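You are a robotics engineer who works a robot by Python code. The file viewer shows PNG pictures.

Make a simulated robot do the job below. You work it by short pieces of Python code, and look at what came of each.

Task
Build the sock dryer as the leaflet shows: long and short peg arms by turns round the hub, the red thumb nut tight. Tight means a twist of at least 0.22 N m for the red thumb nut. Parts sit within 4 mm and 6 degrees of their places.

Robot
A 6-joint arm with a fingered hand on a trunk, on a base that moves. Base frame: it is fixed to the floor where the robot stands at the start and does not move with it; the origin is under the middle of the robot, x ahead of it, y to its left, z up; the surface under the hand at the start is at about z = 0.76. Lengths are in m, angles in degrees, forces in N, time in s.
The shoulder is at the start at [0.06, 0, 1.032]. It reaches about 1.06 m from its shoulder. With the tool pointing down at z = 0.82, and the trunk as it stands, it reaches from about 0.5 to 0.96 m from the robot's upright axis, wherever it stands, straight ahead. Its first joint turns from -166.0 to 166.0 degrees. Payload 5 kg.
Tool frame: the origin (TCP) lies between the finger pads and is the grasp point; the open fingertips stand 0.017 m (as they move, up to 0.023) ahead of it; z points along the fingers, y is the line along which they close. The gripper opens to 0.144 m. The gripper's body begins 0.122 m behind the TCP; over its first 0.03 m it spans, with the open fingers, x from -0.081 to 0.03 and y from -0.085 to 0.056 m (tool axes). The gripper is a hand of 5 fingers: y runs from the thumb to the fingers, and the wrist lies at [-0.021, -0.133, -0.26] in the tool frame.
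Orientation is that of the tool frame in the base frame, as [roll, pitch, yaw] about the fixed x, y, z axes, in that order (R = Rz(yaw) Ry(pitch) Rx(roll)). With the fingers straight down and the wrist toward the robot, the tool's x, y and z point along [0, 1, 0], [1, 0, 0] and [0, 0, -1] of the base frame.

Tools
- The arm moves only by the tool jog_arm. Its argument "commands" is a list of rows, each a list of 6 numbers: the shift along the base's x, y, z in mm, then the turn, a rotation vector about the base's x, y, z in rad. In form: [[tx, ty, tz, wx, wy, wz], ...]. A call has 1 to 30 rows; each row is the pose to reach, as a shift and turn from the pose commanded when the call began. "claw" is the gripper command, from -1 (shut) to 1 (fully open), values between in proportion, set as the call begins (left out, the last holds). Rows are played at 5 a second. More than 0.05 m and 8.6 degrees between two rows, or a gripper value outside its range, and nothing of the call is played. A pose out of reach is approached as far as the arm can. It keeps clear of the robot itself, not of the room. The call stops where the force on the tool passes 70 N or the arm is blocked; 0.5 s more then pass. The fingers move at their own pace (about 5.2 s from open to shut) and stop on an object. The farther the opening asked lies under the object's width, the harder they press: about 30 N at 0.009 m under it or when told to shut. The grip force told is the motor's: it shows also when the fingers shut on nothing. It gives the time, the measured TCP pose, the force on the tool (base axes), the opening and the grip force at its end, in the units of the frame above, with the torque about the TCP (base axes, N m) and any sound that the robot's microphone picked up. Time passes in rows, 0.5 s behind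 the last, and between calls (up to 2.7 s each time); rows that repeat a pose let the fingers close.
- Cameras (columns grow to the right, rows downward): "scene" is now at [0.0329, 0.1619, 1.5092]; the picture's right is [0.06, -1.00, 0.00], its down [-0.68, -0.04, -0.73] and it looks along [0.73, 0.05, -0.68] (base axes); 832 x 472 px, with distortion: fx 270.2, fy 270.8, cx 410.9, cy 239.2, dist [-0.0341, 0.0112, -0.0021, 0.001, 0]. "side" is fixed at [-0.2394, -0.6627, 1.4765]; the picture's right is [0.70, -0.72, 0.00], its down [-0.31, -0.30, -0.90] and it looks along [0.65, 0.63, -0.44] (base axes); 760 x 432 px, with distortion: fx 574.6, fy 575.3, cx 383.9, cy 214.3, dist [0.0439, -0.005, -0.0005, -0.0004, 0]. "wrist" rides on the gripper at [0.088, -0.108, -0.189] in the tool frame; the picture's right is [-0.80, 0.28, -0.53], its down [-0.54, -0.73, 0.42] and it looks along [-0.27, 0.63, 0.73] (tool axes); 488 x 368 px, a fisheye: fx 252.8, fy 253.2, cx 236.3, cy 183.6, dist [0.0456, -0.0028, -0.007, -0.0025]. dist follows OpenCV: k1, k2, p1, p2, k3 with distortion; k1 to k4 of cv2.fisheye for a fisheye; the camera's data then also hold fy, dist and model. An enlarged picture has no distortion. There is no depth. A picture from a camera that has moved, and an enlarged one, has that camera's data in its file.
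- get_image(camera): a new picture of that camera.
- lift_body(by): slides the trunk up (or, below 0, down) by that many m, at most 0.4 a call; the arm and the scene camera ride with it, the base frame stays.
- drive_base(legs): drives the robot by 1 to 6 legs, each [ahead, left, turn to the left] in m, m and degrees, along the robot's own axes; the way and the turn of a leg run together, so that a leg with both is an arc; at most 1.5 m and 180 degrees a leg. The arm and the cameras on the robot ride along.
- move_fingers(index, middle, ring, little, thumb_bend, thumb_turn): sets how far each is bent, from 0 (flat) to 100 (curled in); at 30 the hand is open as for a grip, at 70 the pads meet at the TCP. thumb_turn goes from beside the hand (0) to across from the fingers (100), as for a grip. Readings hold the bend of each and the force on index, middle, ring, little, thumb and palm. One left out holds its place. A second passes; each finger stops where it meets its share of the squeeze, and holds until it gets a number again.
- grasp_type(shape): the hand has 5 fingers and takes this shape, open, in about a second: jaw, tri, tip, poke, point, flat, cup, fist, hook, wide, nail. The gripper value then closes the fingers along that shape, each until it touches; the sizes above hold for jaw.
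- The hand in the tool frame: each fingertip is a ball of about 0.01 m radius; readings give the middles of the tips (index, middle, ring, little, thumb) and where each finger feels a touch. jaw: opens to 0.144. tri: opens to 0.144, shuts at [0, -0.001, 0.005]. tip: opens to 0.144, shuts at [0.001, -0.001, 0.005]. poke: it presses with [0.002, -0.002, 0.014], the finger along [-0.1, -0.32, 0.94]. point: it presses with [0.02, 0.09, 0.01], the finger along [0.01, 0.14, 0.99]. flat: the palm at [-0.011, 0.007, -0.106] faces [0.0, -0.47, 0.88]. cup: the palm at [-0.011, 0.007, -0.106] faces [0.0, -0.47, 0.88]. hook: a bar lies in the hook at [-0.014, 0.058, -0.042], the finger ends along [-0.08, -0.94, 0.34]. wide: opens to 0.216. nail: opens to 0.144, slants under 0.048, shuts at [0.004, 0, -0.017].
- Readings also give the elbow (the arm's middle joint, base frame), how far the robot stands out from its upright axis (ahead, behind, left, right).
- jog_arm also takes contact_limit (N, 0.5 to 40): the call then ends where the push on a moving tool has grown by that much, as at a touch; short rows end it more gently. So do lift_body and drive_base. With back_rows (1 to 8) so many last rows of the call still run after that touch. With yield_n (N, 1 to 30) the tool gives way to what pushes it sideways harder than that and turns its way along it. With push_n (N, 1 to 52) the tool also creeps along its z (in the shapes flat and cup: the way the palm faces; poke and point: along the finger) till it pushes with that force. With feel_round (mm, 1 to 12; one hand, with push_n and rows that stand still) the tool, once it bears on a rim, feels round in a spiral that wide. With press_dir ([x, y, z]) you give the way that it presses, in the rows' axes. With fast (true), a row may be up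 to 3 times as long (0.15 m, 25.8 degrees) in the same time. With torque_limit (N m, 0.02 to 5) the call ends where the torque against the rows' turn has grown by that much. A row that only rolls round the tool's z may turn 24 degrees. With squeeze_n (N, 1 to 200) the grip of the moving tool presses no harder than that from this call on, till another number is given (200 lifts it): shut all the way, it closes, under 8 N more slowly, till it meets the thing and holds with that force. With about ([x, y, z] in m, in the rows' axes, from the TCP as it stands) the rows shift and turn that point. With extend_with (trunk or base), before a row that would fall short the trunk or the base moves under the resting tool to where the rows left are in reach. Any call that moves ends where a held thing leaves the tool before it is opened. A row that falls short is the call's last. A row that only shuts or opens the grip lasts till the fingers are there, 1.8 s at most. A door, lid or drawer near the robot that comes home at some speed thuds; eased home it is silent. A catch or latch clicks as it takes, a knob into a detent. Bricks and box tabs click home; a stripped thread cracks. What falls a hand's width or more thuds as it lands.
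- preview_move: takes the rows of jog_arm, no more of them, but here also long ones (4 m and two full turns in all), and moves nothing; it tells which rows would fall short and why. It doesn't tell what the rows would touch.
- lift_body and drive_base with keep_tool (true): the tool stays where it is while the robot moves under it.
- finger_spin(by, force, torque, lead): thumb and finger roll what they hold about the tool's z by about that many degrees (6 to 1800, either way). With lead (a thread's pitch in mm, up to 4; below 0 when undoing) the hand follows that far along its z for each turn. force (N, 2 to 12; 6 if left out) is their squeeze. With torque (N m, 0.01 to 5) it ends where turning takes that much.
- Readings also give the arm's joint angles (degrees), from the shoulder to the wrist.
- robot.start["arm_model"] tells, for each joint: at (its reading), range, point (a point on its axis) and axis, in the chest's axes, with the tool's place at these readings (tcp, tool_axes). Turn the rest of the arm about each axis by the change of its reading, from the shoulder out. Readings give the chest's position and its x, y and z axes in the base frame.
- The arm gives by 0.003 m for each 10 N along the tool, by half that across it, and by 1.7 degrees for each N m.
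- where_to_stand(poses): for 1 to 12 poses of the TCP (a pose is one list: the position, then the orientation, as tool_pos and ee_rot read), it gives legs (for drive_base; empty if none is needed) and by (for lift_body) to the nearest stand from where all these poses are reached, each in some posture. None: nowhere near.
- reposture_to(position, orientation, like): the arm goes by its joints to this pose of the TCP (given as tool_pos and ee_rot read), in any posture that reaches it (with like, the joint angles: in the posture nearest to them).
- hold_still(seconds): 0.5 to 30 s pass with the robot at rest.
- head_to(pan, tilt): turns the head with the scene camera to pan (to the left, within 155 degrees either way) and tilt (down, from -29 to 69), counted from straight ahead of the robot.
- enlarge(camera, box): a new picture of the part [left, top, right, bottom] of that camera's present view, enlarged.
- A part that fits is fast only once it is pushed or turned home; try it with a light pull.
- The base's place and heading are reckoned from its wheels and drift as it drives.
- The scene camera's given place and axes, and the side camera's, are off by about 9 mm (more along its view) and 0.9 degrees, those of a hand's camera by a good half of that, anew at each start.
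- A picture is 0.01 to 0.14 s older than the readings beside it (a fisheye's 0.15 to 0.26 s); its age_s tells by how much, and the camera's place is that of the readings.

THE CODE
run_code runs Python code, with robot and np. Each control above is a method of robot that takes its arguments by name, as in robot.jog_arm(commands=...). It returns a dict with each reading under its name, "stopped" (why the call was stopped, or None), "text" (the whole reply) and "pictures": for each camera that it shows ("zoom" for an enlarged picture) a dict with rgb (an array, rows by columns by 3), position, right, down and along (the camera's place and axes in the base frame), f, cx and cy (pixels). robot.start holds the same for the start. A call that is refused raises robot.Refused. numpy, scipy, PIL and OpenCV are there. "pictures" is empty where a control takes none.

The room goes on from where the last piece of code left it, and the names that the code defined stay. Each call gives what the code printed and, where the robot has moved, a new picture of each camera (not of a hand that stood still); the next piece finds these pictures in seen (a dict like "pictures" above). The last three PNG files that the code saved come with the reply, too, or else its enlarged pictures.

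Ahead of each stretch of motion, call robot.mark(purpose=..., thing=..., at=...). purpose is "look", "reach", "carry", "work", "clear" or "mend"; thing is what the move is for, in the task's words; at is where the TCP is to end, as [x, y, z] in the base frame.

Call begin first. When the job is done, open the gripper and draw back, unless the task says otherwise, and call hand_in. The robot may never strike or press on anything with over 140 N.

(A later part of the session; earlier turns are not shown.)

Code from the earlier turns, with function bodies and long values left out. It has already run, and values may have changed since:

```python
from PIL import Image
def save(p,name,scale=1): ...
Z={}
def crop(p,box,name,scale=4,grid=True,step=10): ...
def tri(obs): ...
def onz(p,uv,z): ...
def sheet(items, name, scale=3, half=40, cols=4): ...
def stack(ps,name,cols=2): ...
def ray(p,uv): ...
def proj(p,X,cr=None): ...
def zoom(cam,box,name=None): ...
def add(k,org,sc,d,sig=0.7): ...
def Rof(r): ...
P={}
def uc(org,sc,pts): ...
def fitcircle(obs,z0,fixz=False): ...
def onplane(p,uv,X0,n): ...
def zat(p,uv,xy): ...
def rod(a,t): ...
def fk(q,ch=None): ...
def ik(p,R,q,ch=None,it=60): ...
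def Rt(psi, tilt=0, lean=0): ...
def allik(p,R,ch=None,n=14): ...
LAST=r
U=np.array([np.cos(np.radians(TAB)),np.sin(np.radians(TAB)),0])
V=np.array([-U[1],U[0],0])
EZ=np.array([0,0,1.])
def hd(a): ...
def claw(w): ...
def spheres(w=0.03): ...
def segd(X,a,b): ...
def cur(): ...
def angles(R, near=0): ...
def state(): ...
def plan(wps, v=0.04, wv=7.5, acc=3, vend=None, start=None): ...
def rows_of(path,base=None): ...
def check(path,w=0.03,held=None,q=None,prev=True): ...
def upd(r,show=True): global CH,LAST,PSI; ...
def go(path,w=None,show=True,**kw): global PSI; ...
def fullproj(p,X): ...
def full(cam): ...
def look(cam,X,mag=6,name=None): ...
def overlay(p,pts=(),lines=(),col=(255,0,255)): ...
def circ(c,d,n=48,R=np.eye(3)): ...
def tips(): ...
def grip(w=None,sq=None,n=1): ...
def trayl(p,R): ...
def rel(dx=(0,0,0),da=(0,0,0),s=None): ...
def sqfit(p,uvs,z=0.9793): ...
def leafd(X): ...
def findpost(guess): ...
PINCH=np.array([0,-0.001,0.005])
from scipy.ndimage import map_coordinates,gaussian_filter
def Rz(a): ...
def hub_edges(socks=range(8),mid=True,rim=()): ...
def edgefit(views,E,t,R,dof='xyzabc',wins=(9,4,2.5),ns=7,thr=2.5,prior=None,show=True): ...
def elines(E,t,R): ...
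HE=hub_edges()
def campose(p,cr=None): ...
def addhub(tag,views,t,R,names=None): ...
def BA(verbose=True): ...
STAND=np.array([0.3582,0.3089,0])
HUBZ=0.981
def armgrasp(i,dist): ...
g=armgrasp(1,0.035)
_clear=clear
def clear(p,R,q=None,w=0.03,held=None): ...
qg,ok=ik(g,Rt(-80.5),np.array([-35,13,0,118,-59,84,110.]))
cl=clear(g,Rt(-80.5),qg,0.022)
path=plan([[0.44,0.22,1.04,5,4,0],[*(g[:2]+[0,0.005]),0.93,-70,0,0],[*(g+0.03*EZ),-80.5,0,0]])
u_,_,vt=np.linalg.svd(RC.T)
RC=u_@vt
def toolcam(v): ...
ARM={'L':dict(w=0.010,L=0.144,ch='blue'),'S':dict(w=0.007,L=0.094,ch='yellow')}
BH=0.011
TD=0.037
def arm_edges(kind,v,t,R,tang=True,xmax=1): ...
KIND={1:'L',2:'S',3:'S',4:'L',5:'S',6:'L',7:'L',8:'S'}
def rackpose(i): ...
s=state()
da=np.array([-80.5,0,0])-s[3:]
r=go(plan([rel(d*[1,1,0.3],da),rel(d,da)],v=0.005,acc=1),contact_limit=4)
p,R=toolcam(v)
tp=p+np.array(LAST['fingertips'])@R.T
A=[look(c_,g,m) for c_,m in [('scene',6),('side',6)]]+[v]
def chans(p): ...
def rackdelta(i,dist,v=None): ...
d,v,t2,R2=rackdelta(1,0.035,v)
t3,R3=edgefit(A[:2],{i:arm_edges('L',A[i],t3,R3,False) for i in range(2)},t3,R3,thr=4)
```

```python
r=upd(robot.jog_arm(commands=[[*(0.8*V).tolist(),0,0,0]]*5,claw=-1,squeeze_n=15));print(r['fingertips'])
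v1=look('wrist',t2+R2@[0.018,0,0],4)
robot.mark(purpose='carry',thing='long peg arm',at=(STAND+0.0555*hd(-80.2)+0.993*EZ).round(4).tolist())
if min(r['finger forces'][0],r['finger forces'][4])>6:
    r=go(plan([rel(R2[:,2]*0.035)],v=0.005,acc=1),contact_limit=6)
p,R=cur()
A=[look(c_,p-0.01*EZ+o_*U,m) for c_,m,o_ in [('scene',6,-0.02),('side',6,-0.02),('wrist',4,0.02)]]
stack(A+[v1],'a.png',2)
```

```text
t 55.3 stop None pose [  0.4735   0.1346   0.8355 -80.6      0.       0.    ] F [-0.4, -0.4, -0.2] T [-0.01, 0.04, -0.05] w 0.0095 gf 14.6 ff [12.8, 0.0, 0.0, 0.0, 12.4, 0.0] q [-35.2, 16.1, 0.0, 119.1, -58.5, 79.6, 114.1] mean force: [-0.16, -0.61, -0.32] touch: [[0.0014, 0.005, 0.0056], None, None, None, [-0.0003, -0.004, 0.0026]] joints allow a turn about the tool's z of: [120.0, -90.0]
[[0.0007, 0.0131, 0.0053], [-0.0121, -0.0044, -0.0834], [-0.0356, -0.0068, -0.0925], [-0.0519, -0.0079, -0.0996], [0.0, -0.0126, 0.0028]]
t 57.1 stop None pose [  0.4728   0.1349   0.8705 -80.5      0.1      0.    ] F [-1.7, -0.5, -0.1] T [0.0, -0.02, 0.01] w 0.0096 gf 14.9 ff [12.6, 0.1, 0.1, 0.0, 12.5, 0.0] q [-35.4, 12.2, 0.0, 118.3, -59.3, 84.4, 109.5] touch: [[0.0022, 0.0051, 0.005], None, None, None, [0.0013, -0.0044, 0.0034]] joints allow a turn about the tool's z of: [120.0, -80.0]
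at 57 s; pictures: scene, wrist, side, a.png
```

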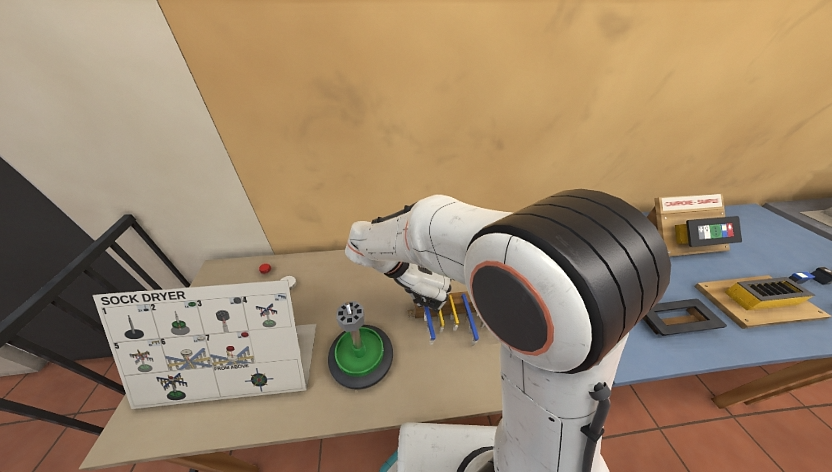

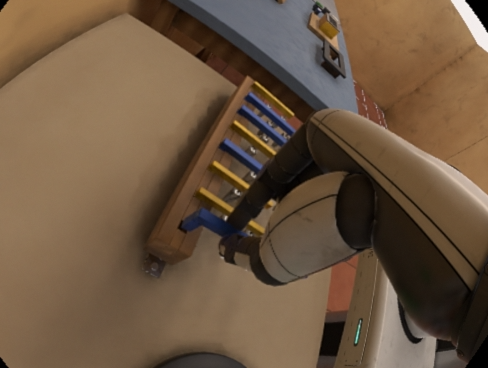

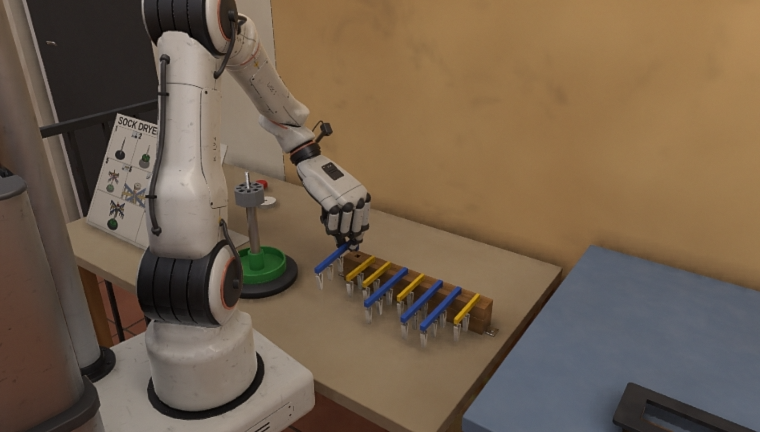

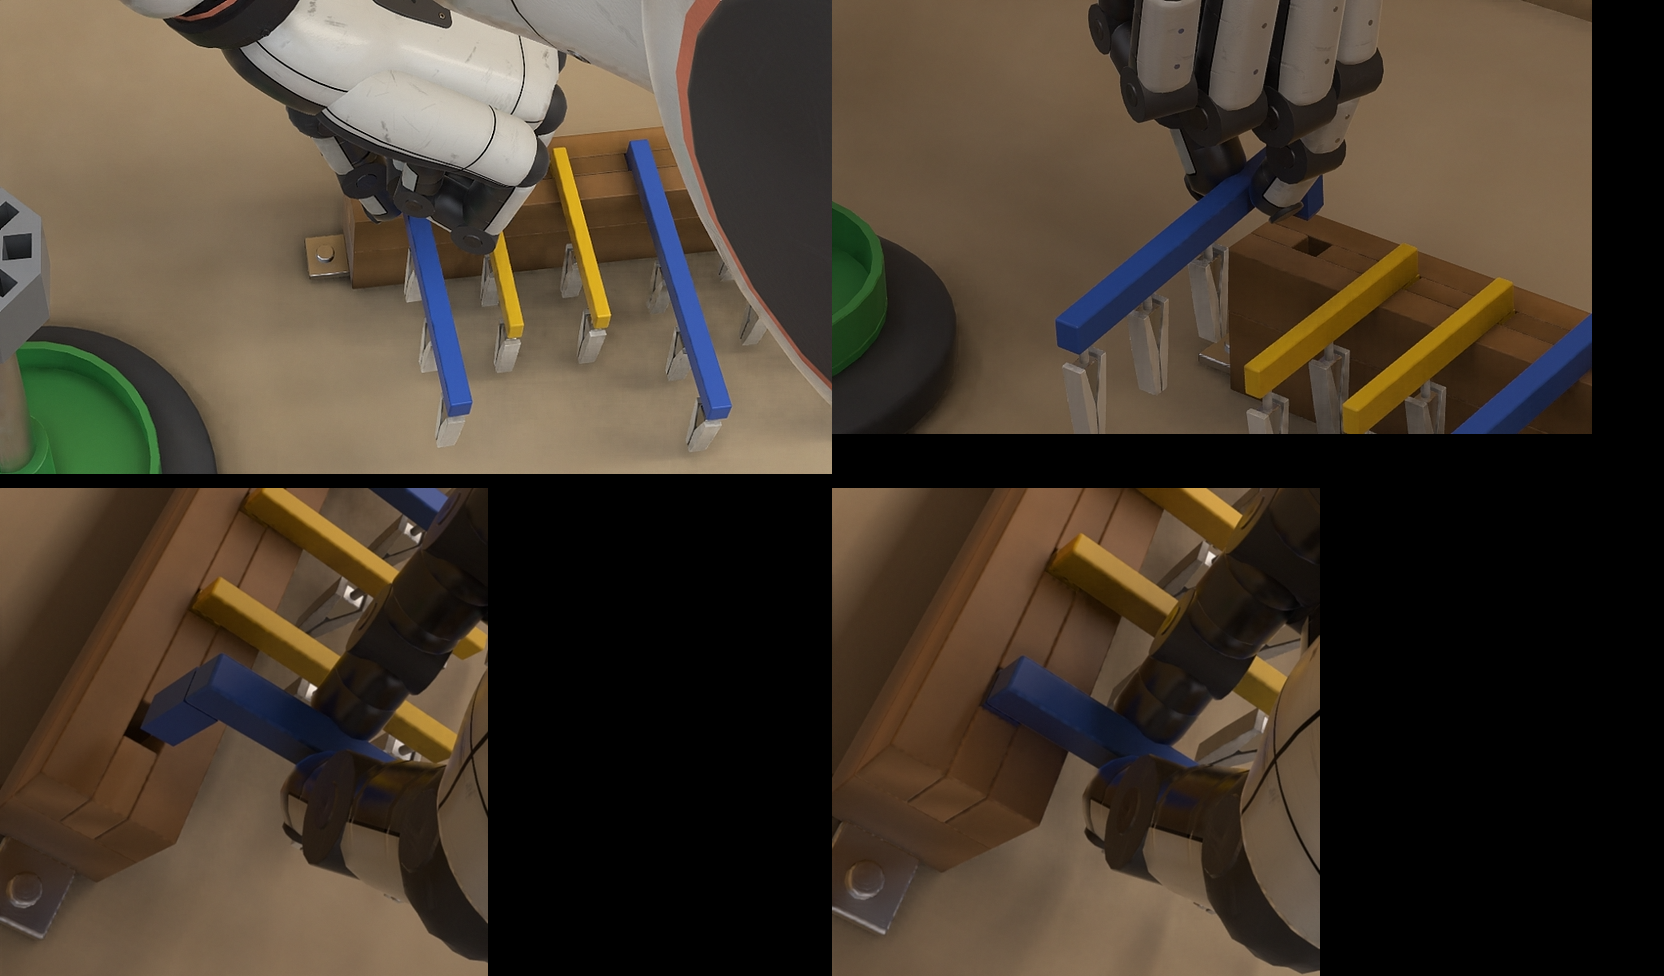

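```python
def armfit(kind,views,t,R,dof='xyzabc',wins=(14,7,3.5,2.5),tang=True,prior=None):
    for w in [wins[:2],wins[2:]]:
        t,R=edgefit(views,{i:arm_edges(kind,v,t,R,tang,0.035 if v['cam']=='wrist' else 1) for i,v in enumerate(views)},t,R,dof,wins=w,thr=4,prior=prior,show=w==wins[2:])
    return t,R
t4,R4=armfit('L',A[:2],t3+0.035*EZ,R3,tang=False)
p,R=cur();armT=R.T@(t4-p);armR=R.T@R4;print(armT)
# hub as it sits now
H=[look(c_,STAND+HUBZ*EZ,6) for c_ in ['scene','side']]
hubt,hubRw=edgefit(H,hub_edges(mid=False),STAND+HUBZ*EZ,Rz(10),wins=(7,3,2.5))
stack([overlay(a,[],elines(arm_edges('L',a,t4,R4),t4,R4)) for a in A]+[overlay(H[1],[],elines(HE,hubt,hubRw))],'a.png',2)
```

```text
fit n [78, 89] inl 155 med 0.29 t [0.5092 0.1416 0.8731] rpy [  -3.59    4.14 -168.02]
[ 0.037  -0.0006 -0.0026]
 fit n [221, 220] inl 426 med 0.17 t [0.3582 0.3088 0.9825] rpy [-0.04  0.17  9.46]
at 57 s; pictures: a.png
```

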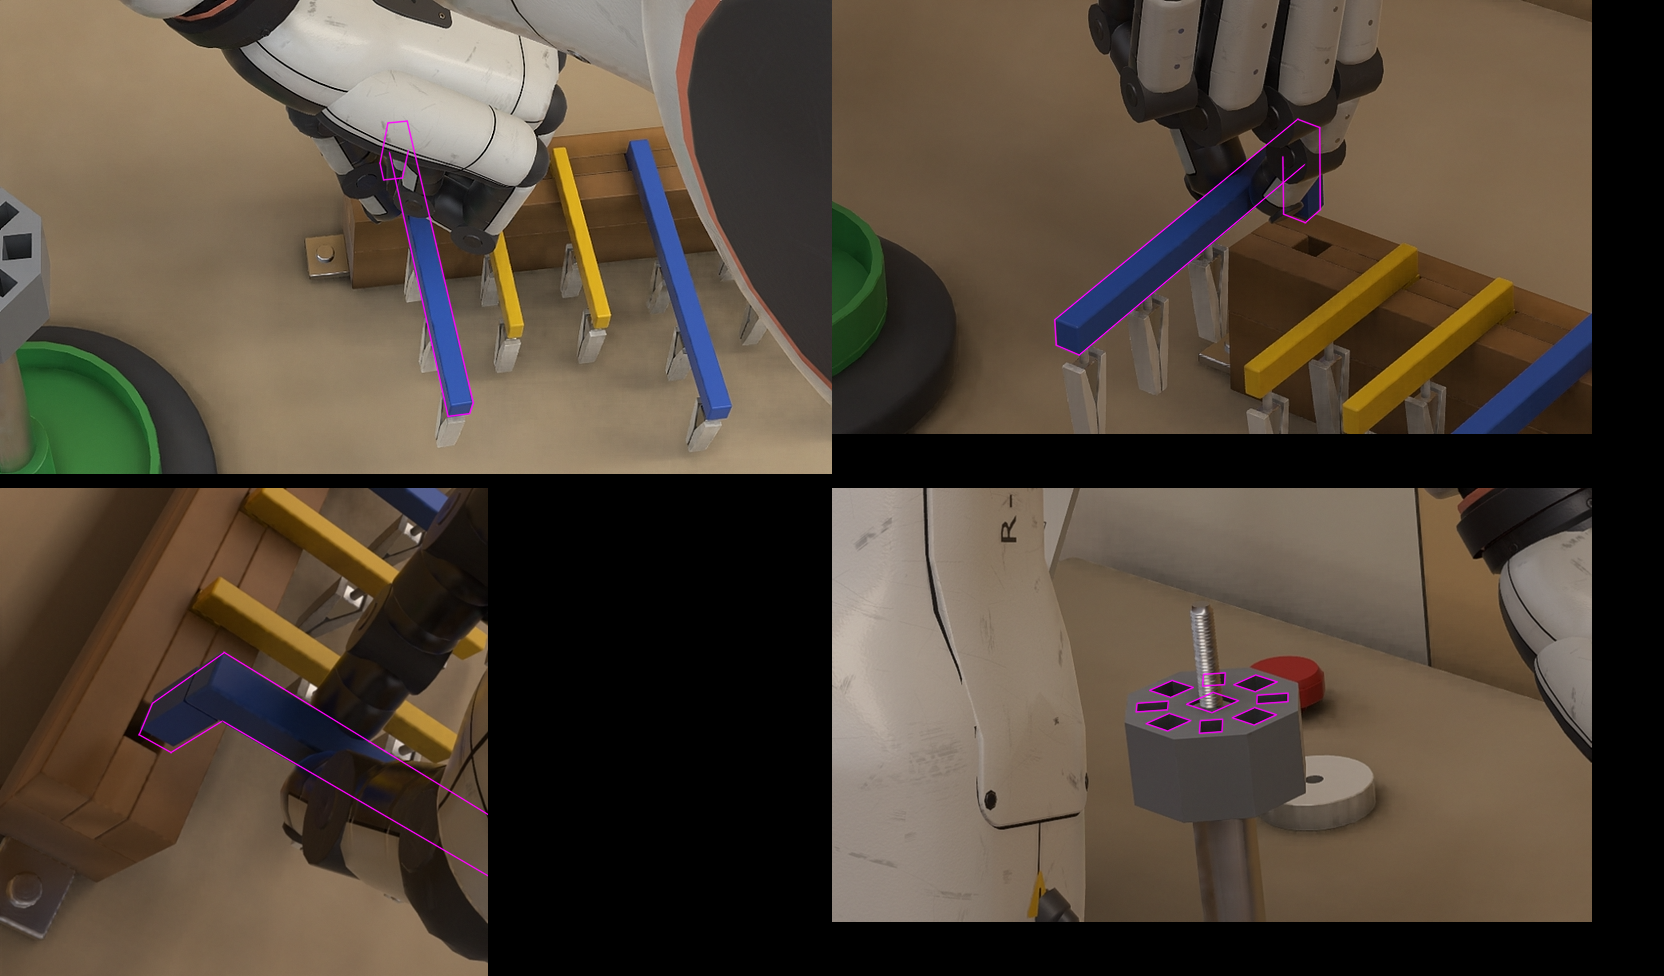

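```python
b=onz(Z['w10'],uc((0,0),2,(465,404)),0.9793);print('shoulder',zat(Z['w10'],uc((0,0),2,(422,836)),b))
HUBZ=0.9825;TD=0.035
def yawof(R): return np.degrees(np.arctan2(R[1,0],R[0,0]))
def seat(k,h):
    # arm pose with the tang's end h above the hub top, socket k (45 deg steps from the hub's x)
    phi=yawof(hubRw)+45*k;return hubt+(0.02055-0.005)*hd(phi)+(TD+h)*EZ,Rz(phi)
def toolfor(t,R,near):
    Rg=R@armR.T;return np.r_[t-Rg@armT,angles(Rg,near)]
def heldsph(kind):
    L=ARM[kind]['L'];pts=[[x,0,-0.0055] for x in np.linspace(0.005,L-.005,10)]+[[0.005,0,-0.03]]+[[x,0,z] for x in np.arange(L-0.006,0.045,-0.04) for z in(-0.025,-0.04,-0.05)]
    return np.array([[*(armT+armR@np.array(x)),0.006] for x in pts])
G=toolfor(*seat(-2,0.006),9.5);print(G)
path=plan([rel([-0.005,0.003,0.07],(8,0,0)),np.r_[G[:3]+0.07*hd(-65)+0.02*EZ,G[3:]-[22,0,0]],np.r_[G[:3]+0.012*hd(-80)+0.014*EZ,G[3:]],G],v=0.035)
check(path,0.01,heldsph('L'),prev=False)
r=go(path,squeeze_n=22)
def pred():
    p,R=cur();return p+R@armT,R@armR
t,R=pred()
A=[look(c_,t+R@[x_,0,-0.025],m) for c_,m,x_ in [('scene',6,0.04),('side',6,0.04),('wrist',4.5,0.005)]]
for a,n in zip(A,'abc'): save(overlay(a,[],elines(arm_edges('L',a,t,R),t,R)),n+'.png',1.6)
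```

```text
shoulder [0.3898 0.3317 0.9509]
[ 0.3659  0.2567  1.0234  6.7188 -3.8679 -3.7726]
rows 16 clear {'post': (4, 15), 'leaf': (157, 15), 'table': (57, 0), 'wall': (230, 0), 'hub': (6, 15)} qend [-56. -26.   0. 134. -58.  62.  52.] max joint step 6.3
t 60.7 stop None pose [ 0.3647  0.2558  1.0242  6.7    -4.3    -4.    ] F [-0.1, 1.0, -0.2] T [0.06, 0.0, 0.03] w 0.0072 gf 22.5 ff [19.9, 0.0, 0.0, 0.0, 20.0, 0.1] q [-56.5, -26.3, 0.0, 134.4, -58.8, 62.5, 51.5] touch: [[0.0003, 0.0058, 0.0045], None, None, None, [0.0002, -0.0039, 0.0041]] joints allow a turn about the tool's z of: [190.0, -30.0]
at 61 s; pictures: scene, wrist, side, a.png, b.png, c.png
```

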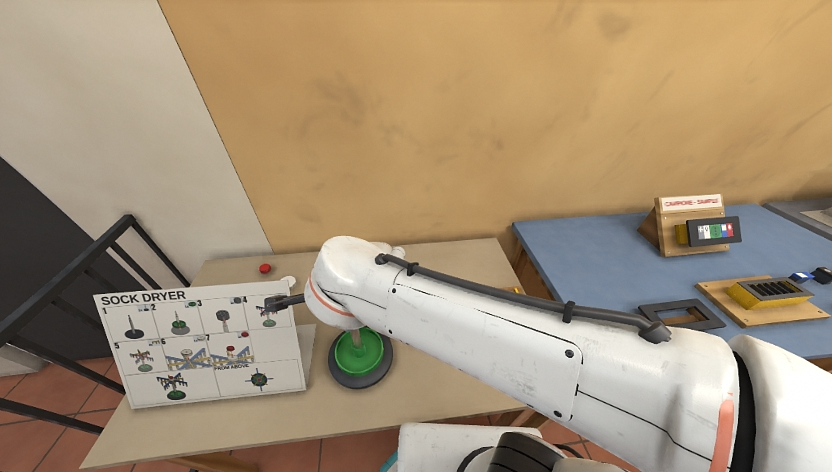

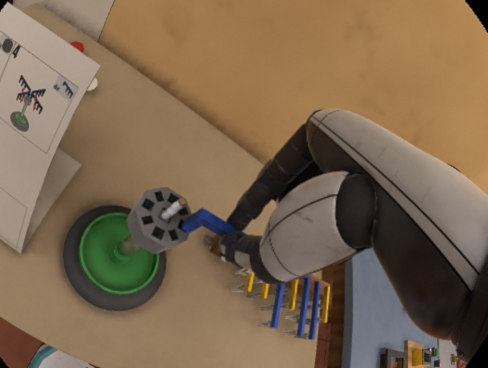

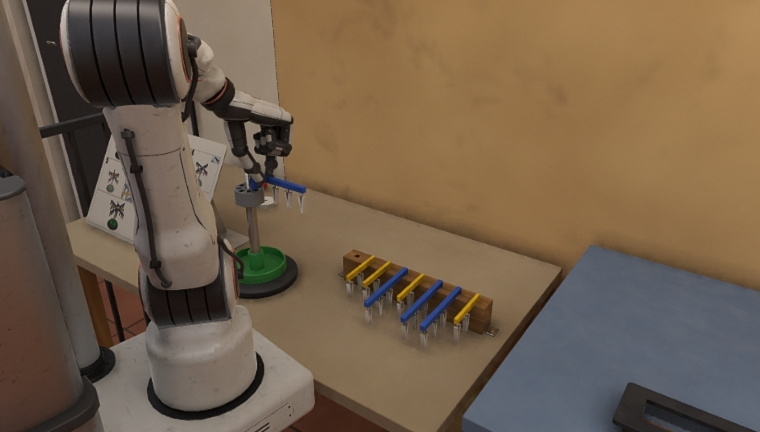

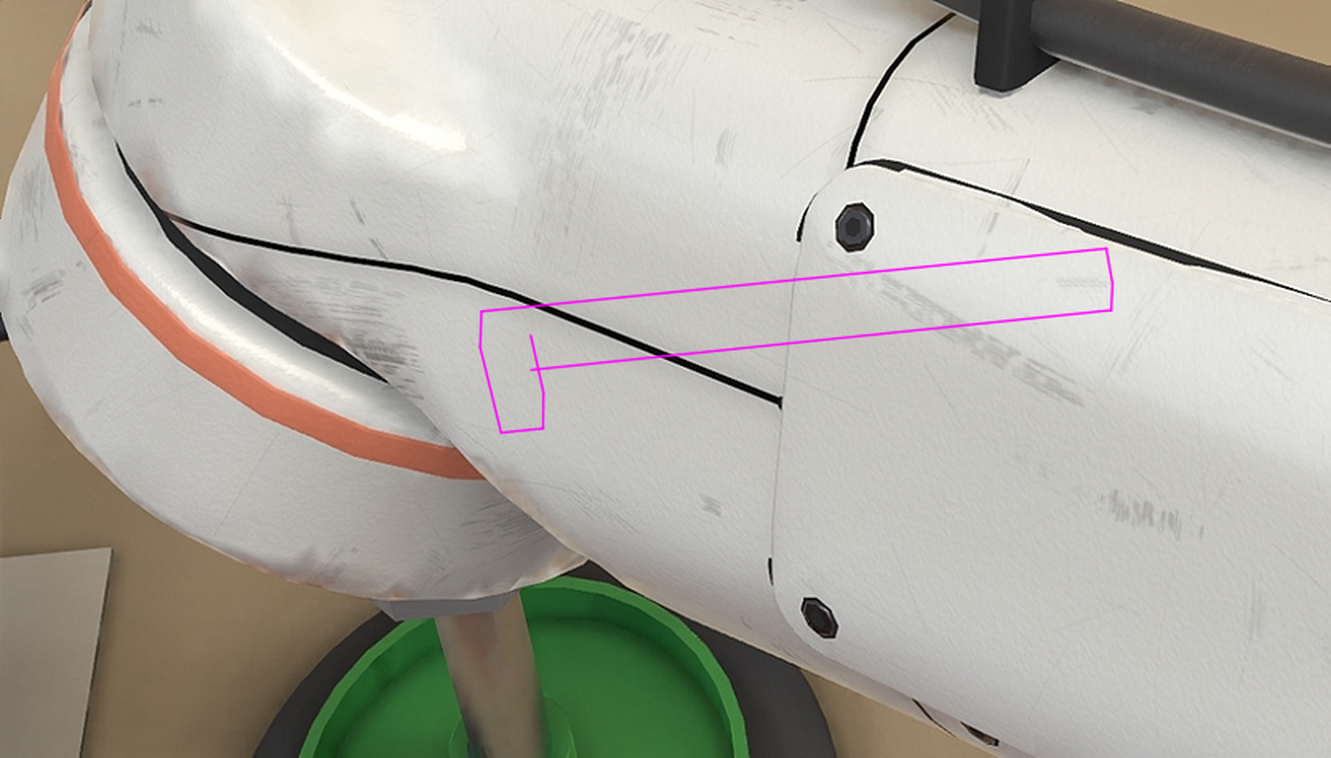

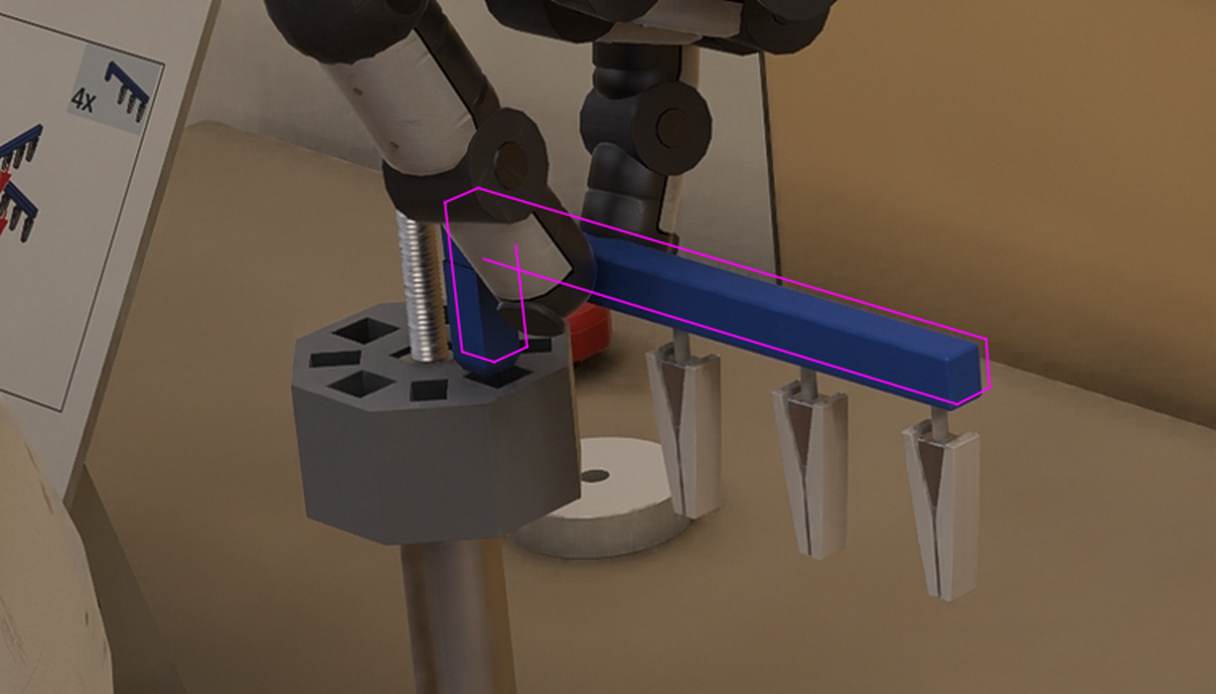

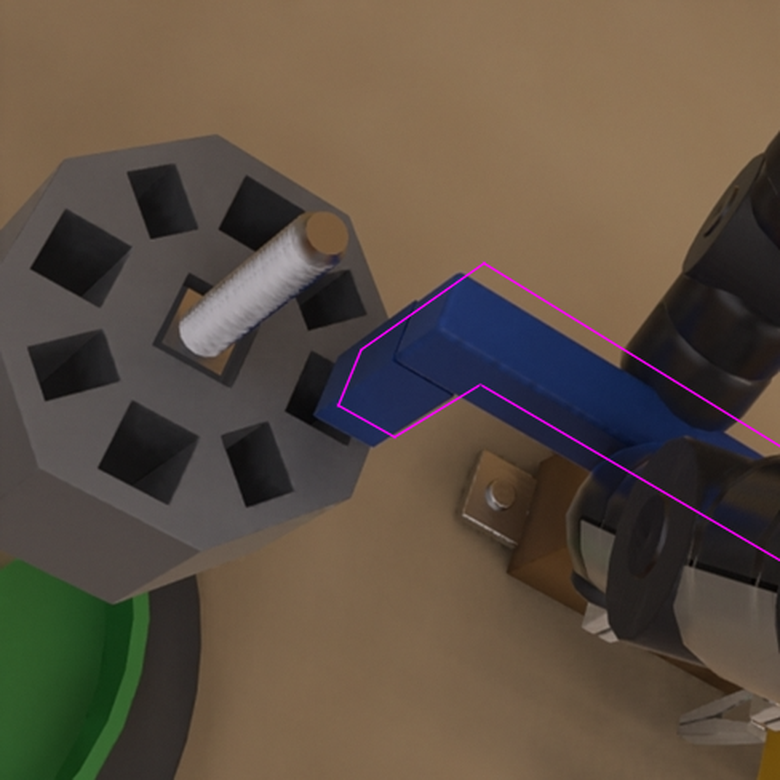

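```python
FREE=list(range(8))
def register(A,usescene=False,socks=None):
    global hubt,hubRw
    E=hub_edges(FREE if socks is None else socks,mid=False,rim=range(8))
    A[2].pop('shift',None)
    tw,Rw=edgefit([A[2]],hub_edges(FREE if socks is None else socks,mid=True),hubt,hubRw,'xy',wins=(20,10))if False else edgefit([A[2]],hub_edges(FREE if socks is None else socks,mid=False),hubt,hubRw,'xy',wins=(20,10),show=False)
    tw,Rw=edgefit([A[2]],E,tw,Rw,'xyzc',wins=(6,3,2.5))
    hubt,hubRw=edgefit(A[:2] if usescene else [A[1]],E,hubt,Rz(yawof(Rw)),'xyc' if usescene else 'xy',wins=(4,2.5))
    A[2]['shift']=hubt-tw;print(' wrist shift',(A[2]['shift']*1000).round(1))
hubRw=Rz(yawof(hubRw))
register(A)
t5,R5=armfit('L',A[1:],t-0.002*EZ,R)
for a,n,sc in zip(A[1:],'ab',(3,2.2)):
    o=overlay(a,[],elines(arm_edges('L',a,t5,R5),t5,R5)+elines(HE,hubt,hubRw))
    if a['cam']=='side': crop(np.clip(o['rgb']*1.6,0,255).astype(np.uint8),(170,100,640,350),n+'.png',3)
    else: save(o,n+'.png',sc)
crop(np.clip(A[1]['rgb']*2.5,0,255).astype(np.uint8),(250,130,370,260),'c.png',8)
```

```text
fit n [251] inl 248 med 0.34 t [0.3565 0.3115 0.981 ] rpy [0.   0.   9.42]
 fit n [229] inl 203 med 0.17 t [0.3582 0.3088 0.9825] rpy [0.   0.   9.42]
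 wrist shift [ 1.7 -2.7  1.4]
 fit n [91, 43] inl 89 med 0.72 t [0.3608 0.2922 1.0213] rpy [ -1.9   -1.38 -82.15]
at 61 s; pictures: a.png, b.png, c.png
```

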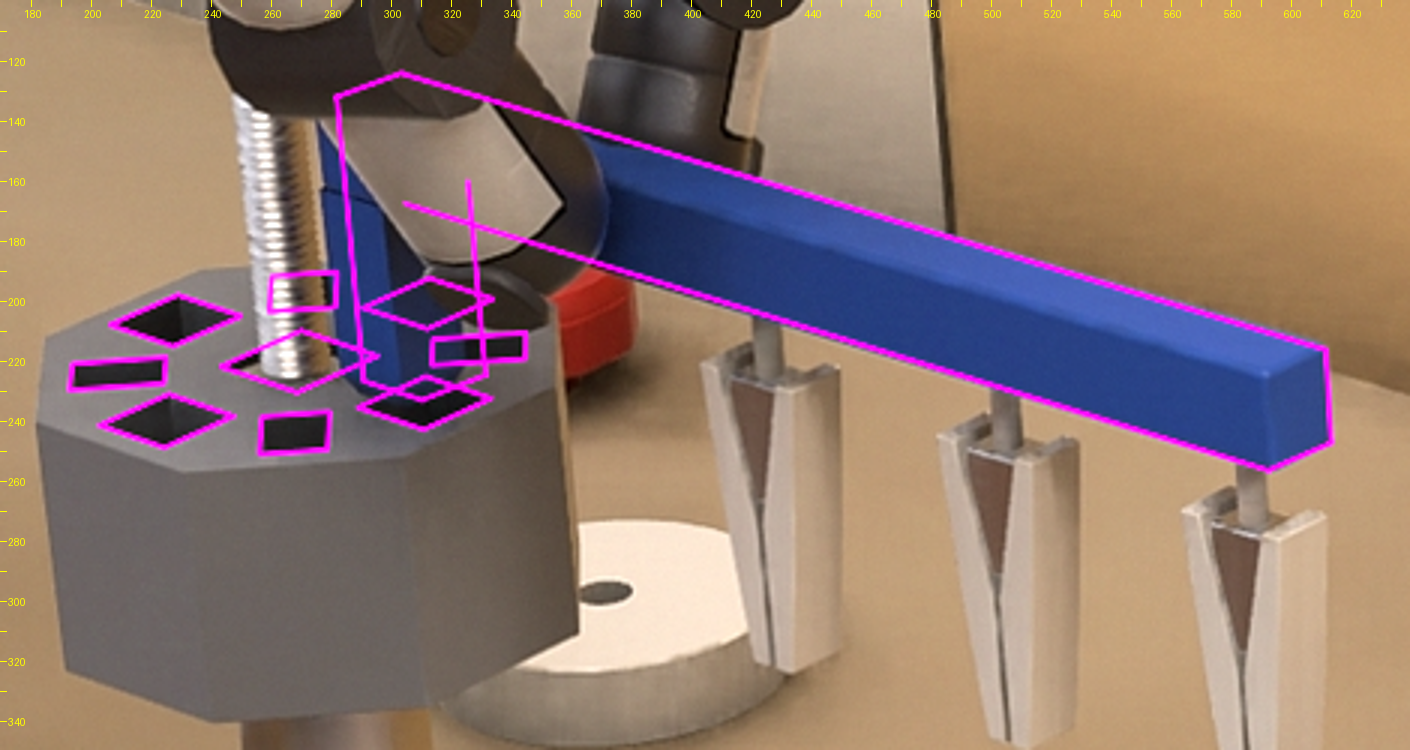

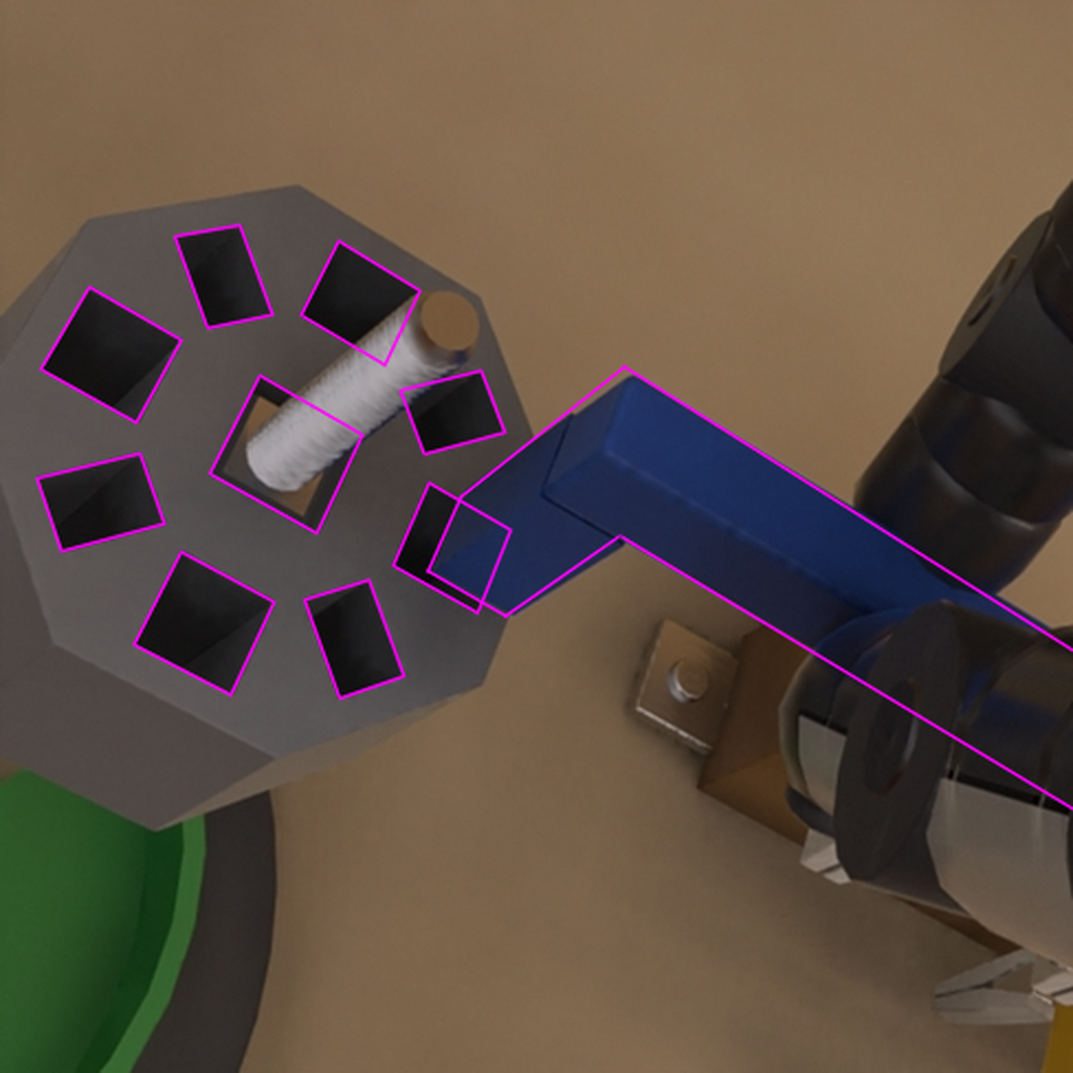

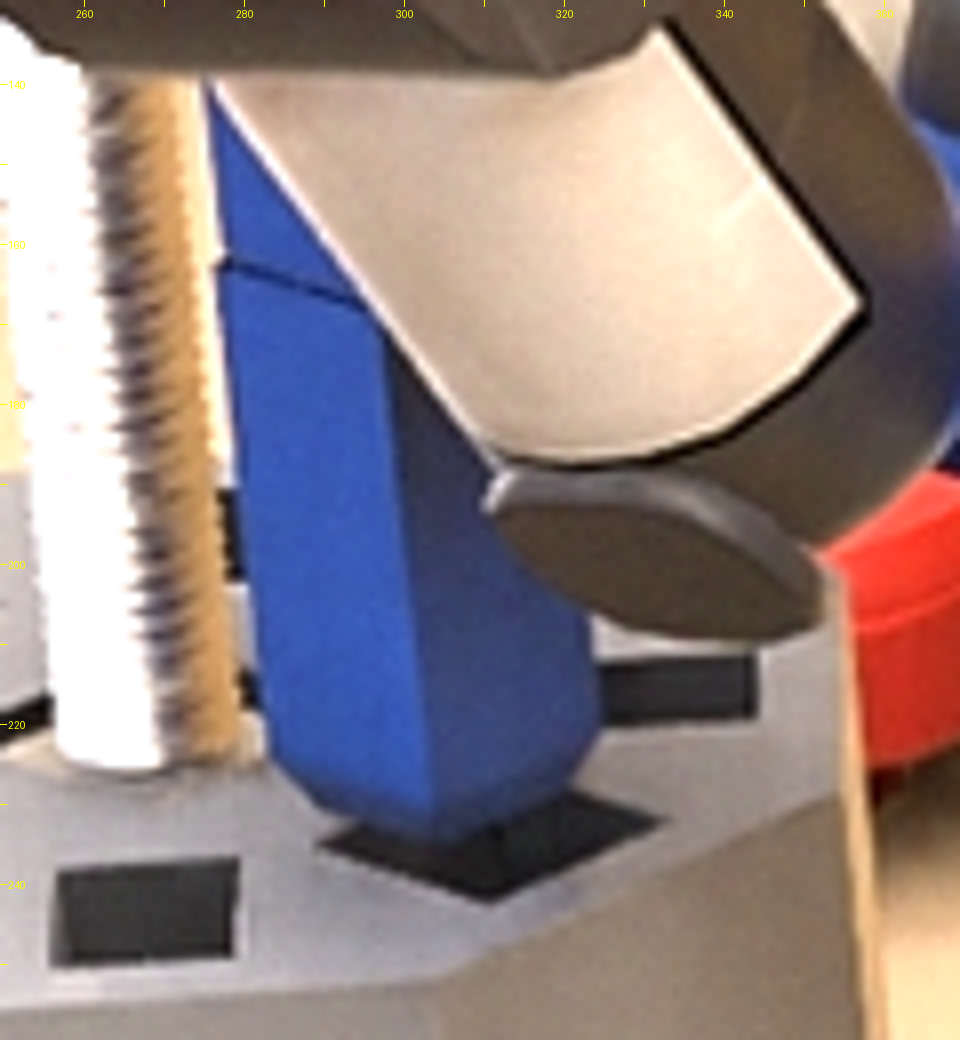

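```python
Q=[tri([(A[1],uc((250,130),8,a_)),(A[2],uc((0,0),1.6,b_))]) for a_,b_ in [((268,758),(315,414)),((433,812),(372,447)),((215,262),(394,358))]]
for q_ in Q: print(q_,Rz(-80.58).T@(q_[0]-hubt))
def arm_edges(kind,v,t,R,tang=True,xmax=1):
    m=ARM[kind];o=R.T@(campose(v)[0]-t);E=[]
    boxes=[(np.array([0.0002,-m['w']/2+0.0002,-BH]),np.array([m['L'],m['w']/2-0.0002,0]),0.0002,'bar')]
    if tang: boxes.append((np.array([0,-m['w']/2,-TD]),np.array([0.010,m['w']/2,-BH]),0,'tang'))
    for lo,hi,rd,nm in boxes:
        for ax in range(3):
            j,k=[i for i in range(3) if i!=ax]
            for sj in(-1,1):
                for sk in(-1,1):
                    a=lo.copy();a[j]=(hi if sj>0 else lo)[j];a[k]=(hi if sk>0 else lo)[k];b=a.copy();b[ax]=hi[ax]
                    if (sj*(o[j]-a[j])>0)==(sk*(o[k]-a[k])>0): continue
                    if nm=='tang' and ax!=2 and sk>0: continue
                    if nm=='tang' and ax!=2 and v['cam']=='side':
                        a[2]-=0.002;b[2]-=0.002;a[j]-=sj*0.0012;b[j]-=sj*0.0012
                    if nm=='bar' and tang and ax!=2 and sk<0:
                        if ax==1 and sj<0: continue
                        if ax==0: a[0]=0.012
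                    if a[0]>xmax: continue
                    b[0]=min(b[0],xmax);inn=np.zeros(3);inn[j]=-sj;inn[k]=-sk
                    E.append((a+rd*inn,b+rd*inn,(a+b)/2+0.003*inn,m['ch']))
    return E
def armfit(kind,views,t,R,dof='xyzabc',wins=(16,12,8,4,2.5),tang=True,prior=None):
    for n,w in enumerate(wins):
        t,R=edgefit(views,{i:arm_edges(kind,v,t,R,tang,0.033 if v['cam']=='wrist' else 1) for i,v in enumerate(views)},t,R,dof,wins=(w,),thr=4,prior=prior,show=n==len(wins)-1)
    return t,R
for TD,BH in [(0.034,0.011),(0.035,0.011),(0.035,0.012),(0.036,0.012)]:
    tt=Q[0][0]+R@[0,0.005,TD]
    t5,R5=armfit('L',A[1:],tt,R);print(TD,BH,Rz(-80.58).T@(t5+R5@[0.005,0,-TD]-hubt))
```

```text
(array([0.3533, 0.2908, 0.9887]), [0.99, 0.99]) [ 0.017  -0.0078  0.0062]
(array([0.3549, 0.2811, 0.9886]), [0.89, 0.89]) [ 0.0268 -0.0078  0.0062]
(array([0.3535, 0.2911, 1.0117]), [1.05, 1.05]) [ 0.0167 -0.0075  0.0293]
 fit n [73, 50] inl 86 med 0.47 t [0.3594 0.292  1.0234] rpy [ -1.95  -0.41 -81.49]
0.034 0.011 [ 0.022  -0.0028  0.007 ]
 fit n [80, 51] inl 91 med 0.41 t [0.3596 0.2918 1.0229] rpy [ -0.9   -0.68 -81.68]
0.035 0.011 [ 0.0224 -0.002   0.0055]
 fit n [97, 35] inl 122 med 0.21 t [0.3587 0.292  1.0226] rpy [  0.61  -1.14 -81.31]
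0.035 0.012 [ 0.0224 -0.0019  0.0053]
 fit n [93, 50] inl 127 med 0.3 t [0.361  0.2916 1.0215] rpy [ -0.71  -1.74 -82.41]
0.036 0.012 [ 0.0235 -0.0007  0.0032]
at 61 s; pictures: none, as the robot has not moved
```

```python
Aold=A
A=[look(c_,t+R@[x_,0,-0.025],m) for c_,m,x_ in [('scene',6,0.04),('side',6,0.04),('wrist',4.5,0.005)]]
print([ (a['age_s'],a['position']) for a in A],[ (a['age_s'],a['position']) for a in Aold])
register(A)
TD,BH=0.035,0.012
t5,R5=armfit('L',A[1:],Q[0][0]+R@[0,0.005,TD],R);print(Rz(-80.58).T@(t5+R5@[0.005,0,-TD]-hubt))
stack([Aold[2],overlay(A[2],[],elines(arm_edges('L',A[2],t5,R5),t5,R5))],'a.png',2)
stack([Aold[1],overlay(A[1],[],elines(arm_edges('L',A[1],t5,R5),t5,R5))],'b.png',2)
```

```text
[(0.017, array([0.0322, 0.1628, 1.5092])), (0.021, array([-0.2394, -0.6627,  1.4765])), (0.191, array([0.231 , 0.3416, 1.1973]))] [(0.017, array([0.0322, 0.1628, 1.5092])), (0.021, array([-0.2394, -0.6627,  1.4765])), (0.191, array([0.231 , 0.3416, 1.1973]))]
 fit n [251] inl 247 med 0.33 t [0.3565 0.3115 0.981 ] rpy [0.   0.   9.42]
 fit n [228] inl 203 med 0.17 t [0.3582 0.3088 0.9825] rpy [0.   0.   9.42]
 wrist shift [ 1.7 -2.7  1.4]
 fit n [97, 35] inl 122 med 0.2 t [0.3588 0.292  1.0226] rpy [  0.63  -1.16 -81.32]
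[ 0.0224 -0.0019  0.0052]
at 61 s; pictures: a.png, b.png
```

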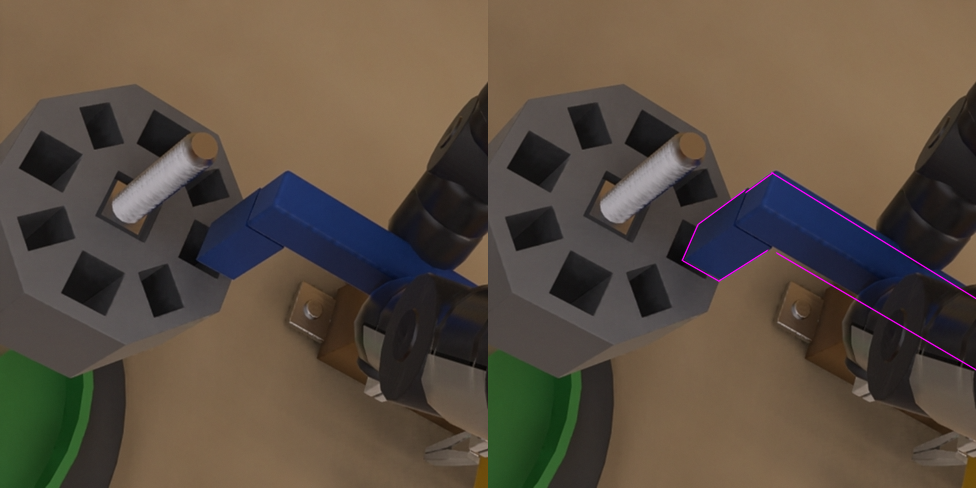

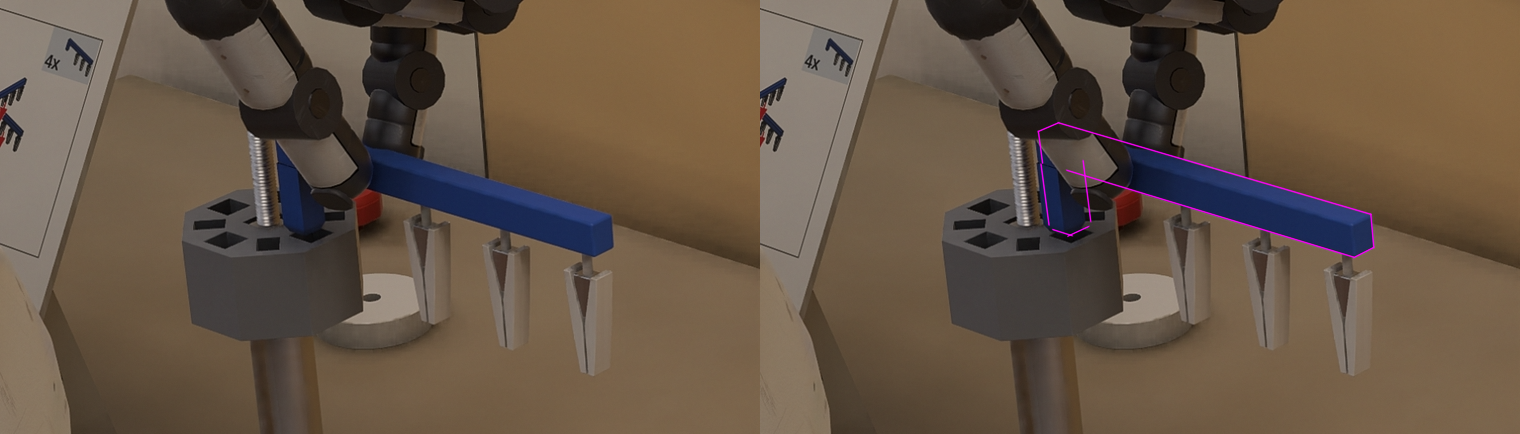

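```python
upd(robot.hold_still(seconds=0.5))
A=[look(c_,t+R@[x_,0,-0.025],m) for c_,m,x_ in [('scene',6,0.04),('side',6,0.04),('wrist',4.5,0.005)]]
register(A)
for TD,BH in [(0.034,0.012),(0.036,0.012),(0.035,0.011),(0.035,0.012)]:
    t6,R6=armfit('L',A[1:],t5,R5);print(TD,BH,Rz(-80.58).T@(t6+R6@[0.005,0,-TD]-hubt))
def showfit(kind,A,t,R,name='a.png'):
    ims=[]
    for a in A:
        o=overlay(a,[],elines(arm_edges(kind,a,t,R),t,R));o=overlay(o,[],elines(hub_edges(FREE,False),hubt,hubRw),(0,255,0));ims.append(o['rgb'])
    S=Image.new('RGB',(832+732,908));S.paste(Image.fromarray(ims[0]),(0,0));S.paste(Image.fromarray(np.clip(ims[1]*1.5,0,255).astype(np.uint8)),(0,474));S.paste(Image.fromarray(np.clip(ims[2]*1.3,0,255).astype(np.uint8)).resize((732,732),Image.LANCZOS),(832,0));S.save(name)
showfit('L',A,t6,R6)
```

```text
t 61.2 stop None pose [ 0.3644  0.2562  1.0237  6.8    -3.8    -4.    ] F [-0.6, 0.4, 0.7] T [0.03, 0.0, 0.01] w 0.0072 gf 22.0 ff [20.0, 0.0, 0.0, 0.0, 19.9, 0.0] q [-56.2, -26.6, 0.0, 134.7, -58.4, 61.9, 51.7] mean force: [-0.22, 0.03, -0.4] touch: [[0.0005, 0.0056, 0.0043], None, None, None, [0.0003, -0.0036, 0.004]]
 fit n [255] inl 249 med 0.32 t [0.3576 0.3085 0.9841] rpy [0.   0.   9.35]
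 fit n [228] inl 208 med 0.15 t [0.3582 0.3088 0.9825] rpy [0.   0.   9.35]
 wrist shift [ 0.6  0.2 -1.6]
 fit n [107, 51] inl 135 med 0.32 t [0.3587 0.2942 1.0216] rpy [ -2.01  -0.36 -80.37]
0.034 0.012 [ 0.0197 -0.003   0.0052]
 fit n [113, 52] inl 156 med 0.23 t [0.3581 0.294  1.0223] rpy [  0.22  -0.07 -80.29]
0.036 0.012 [ 0.0196 -0.0023  0.0039]
 fit n [99, 53] inl 121 med 0.38 t [0.3586 0.294  1.0215] rpy [ -0.76  -0.01 -80.5 ]
0.035 0.011 [ 0.0197 -0.0025  0.004 ]
 fit n [113, 52] inl 147 med 0.19 t [0.3586 0.2941 1.0217] rpy [ -0.92  -0.32 -80.38]
0.035 0.012 [ 0.0198 -0.0026  0.0043]
at 61 s; pictures: scene, wrist, side, a.png
```

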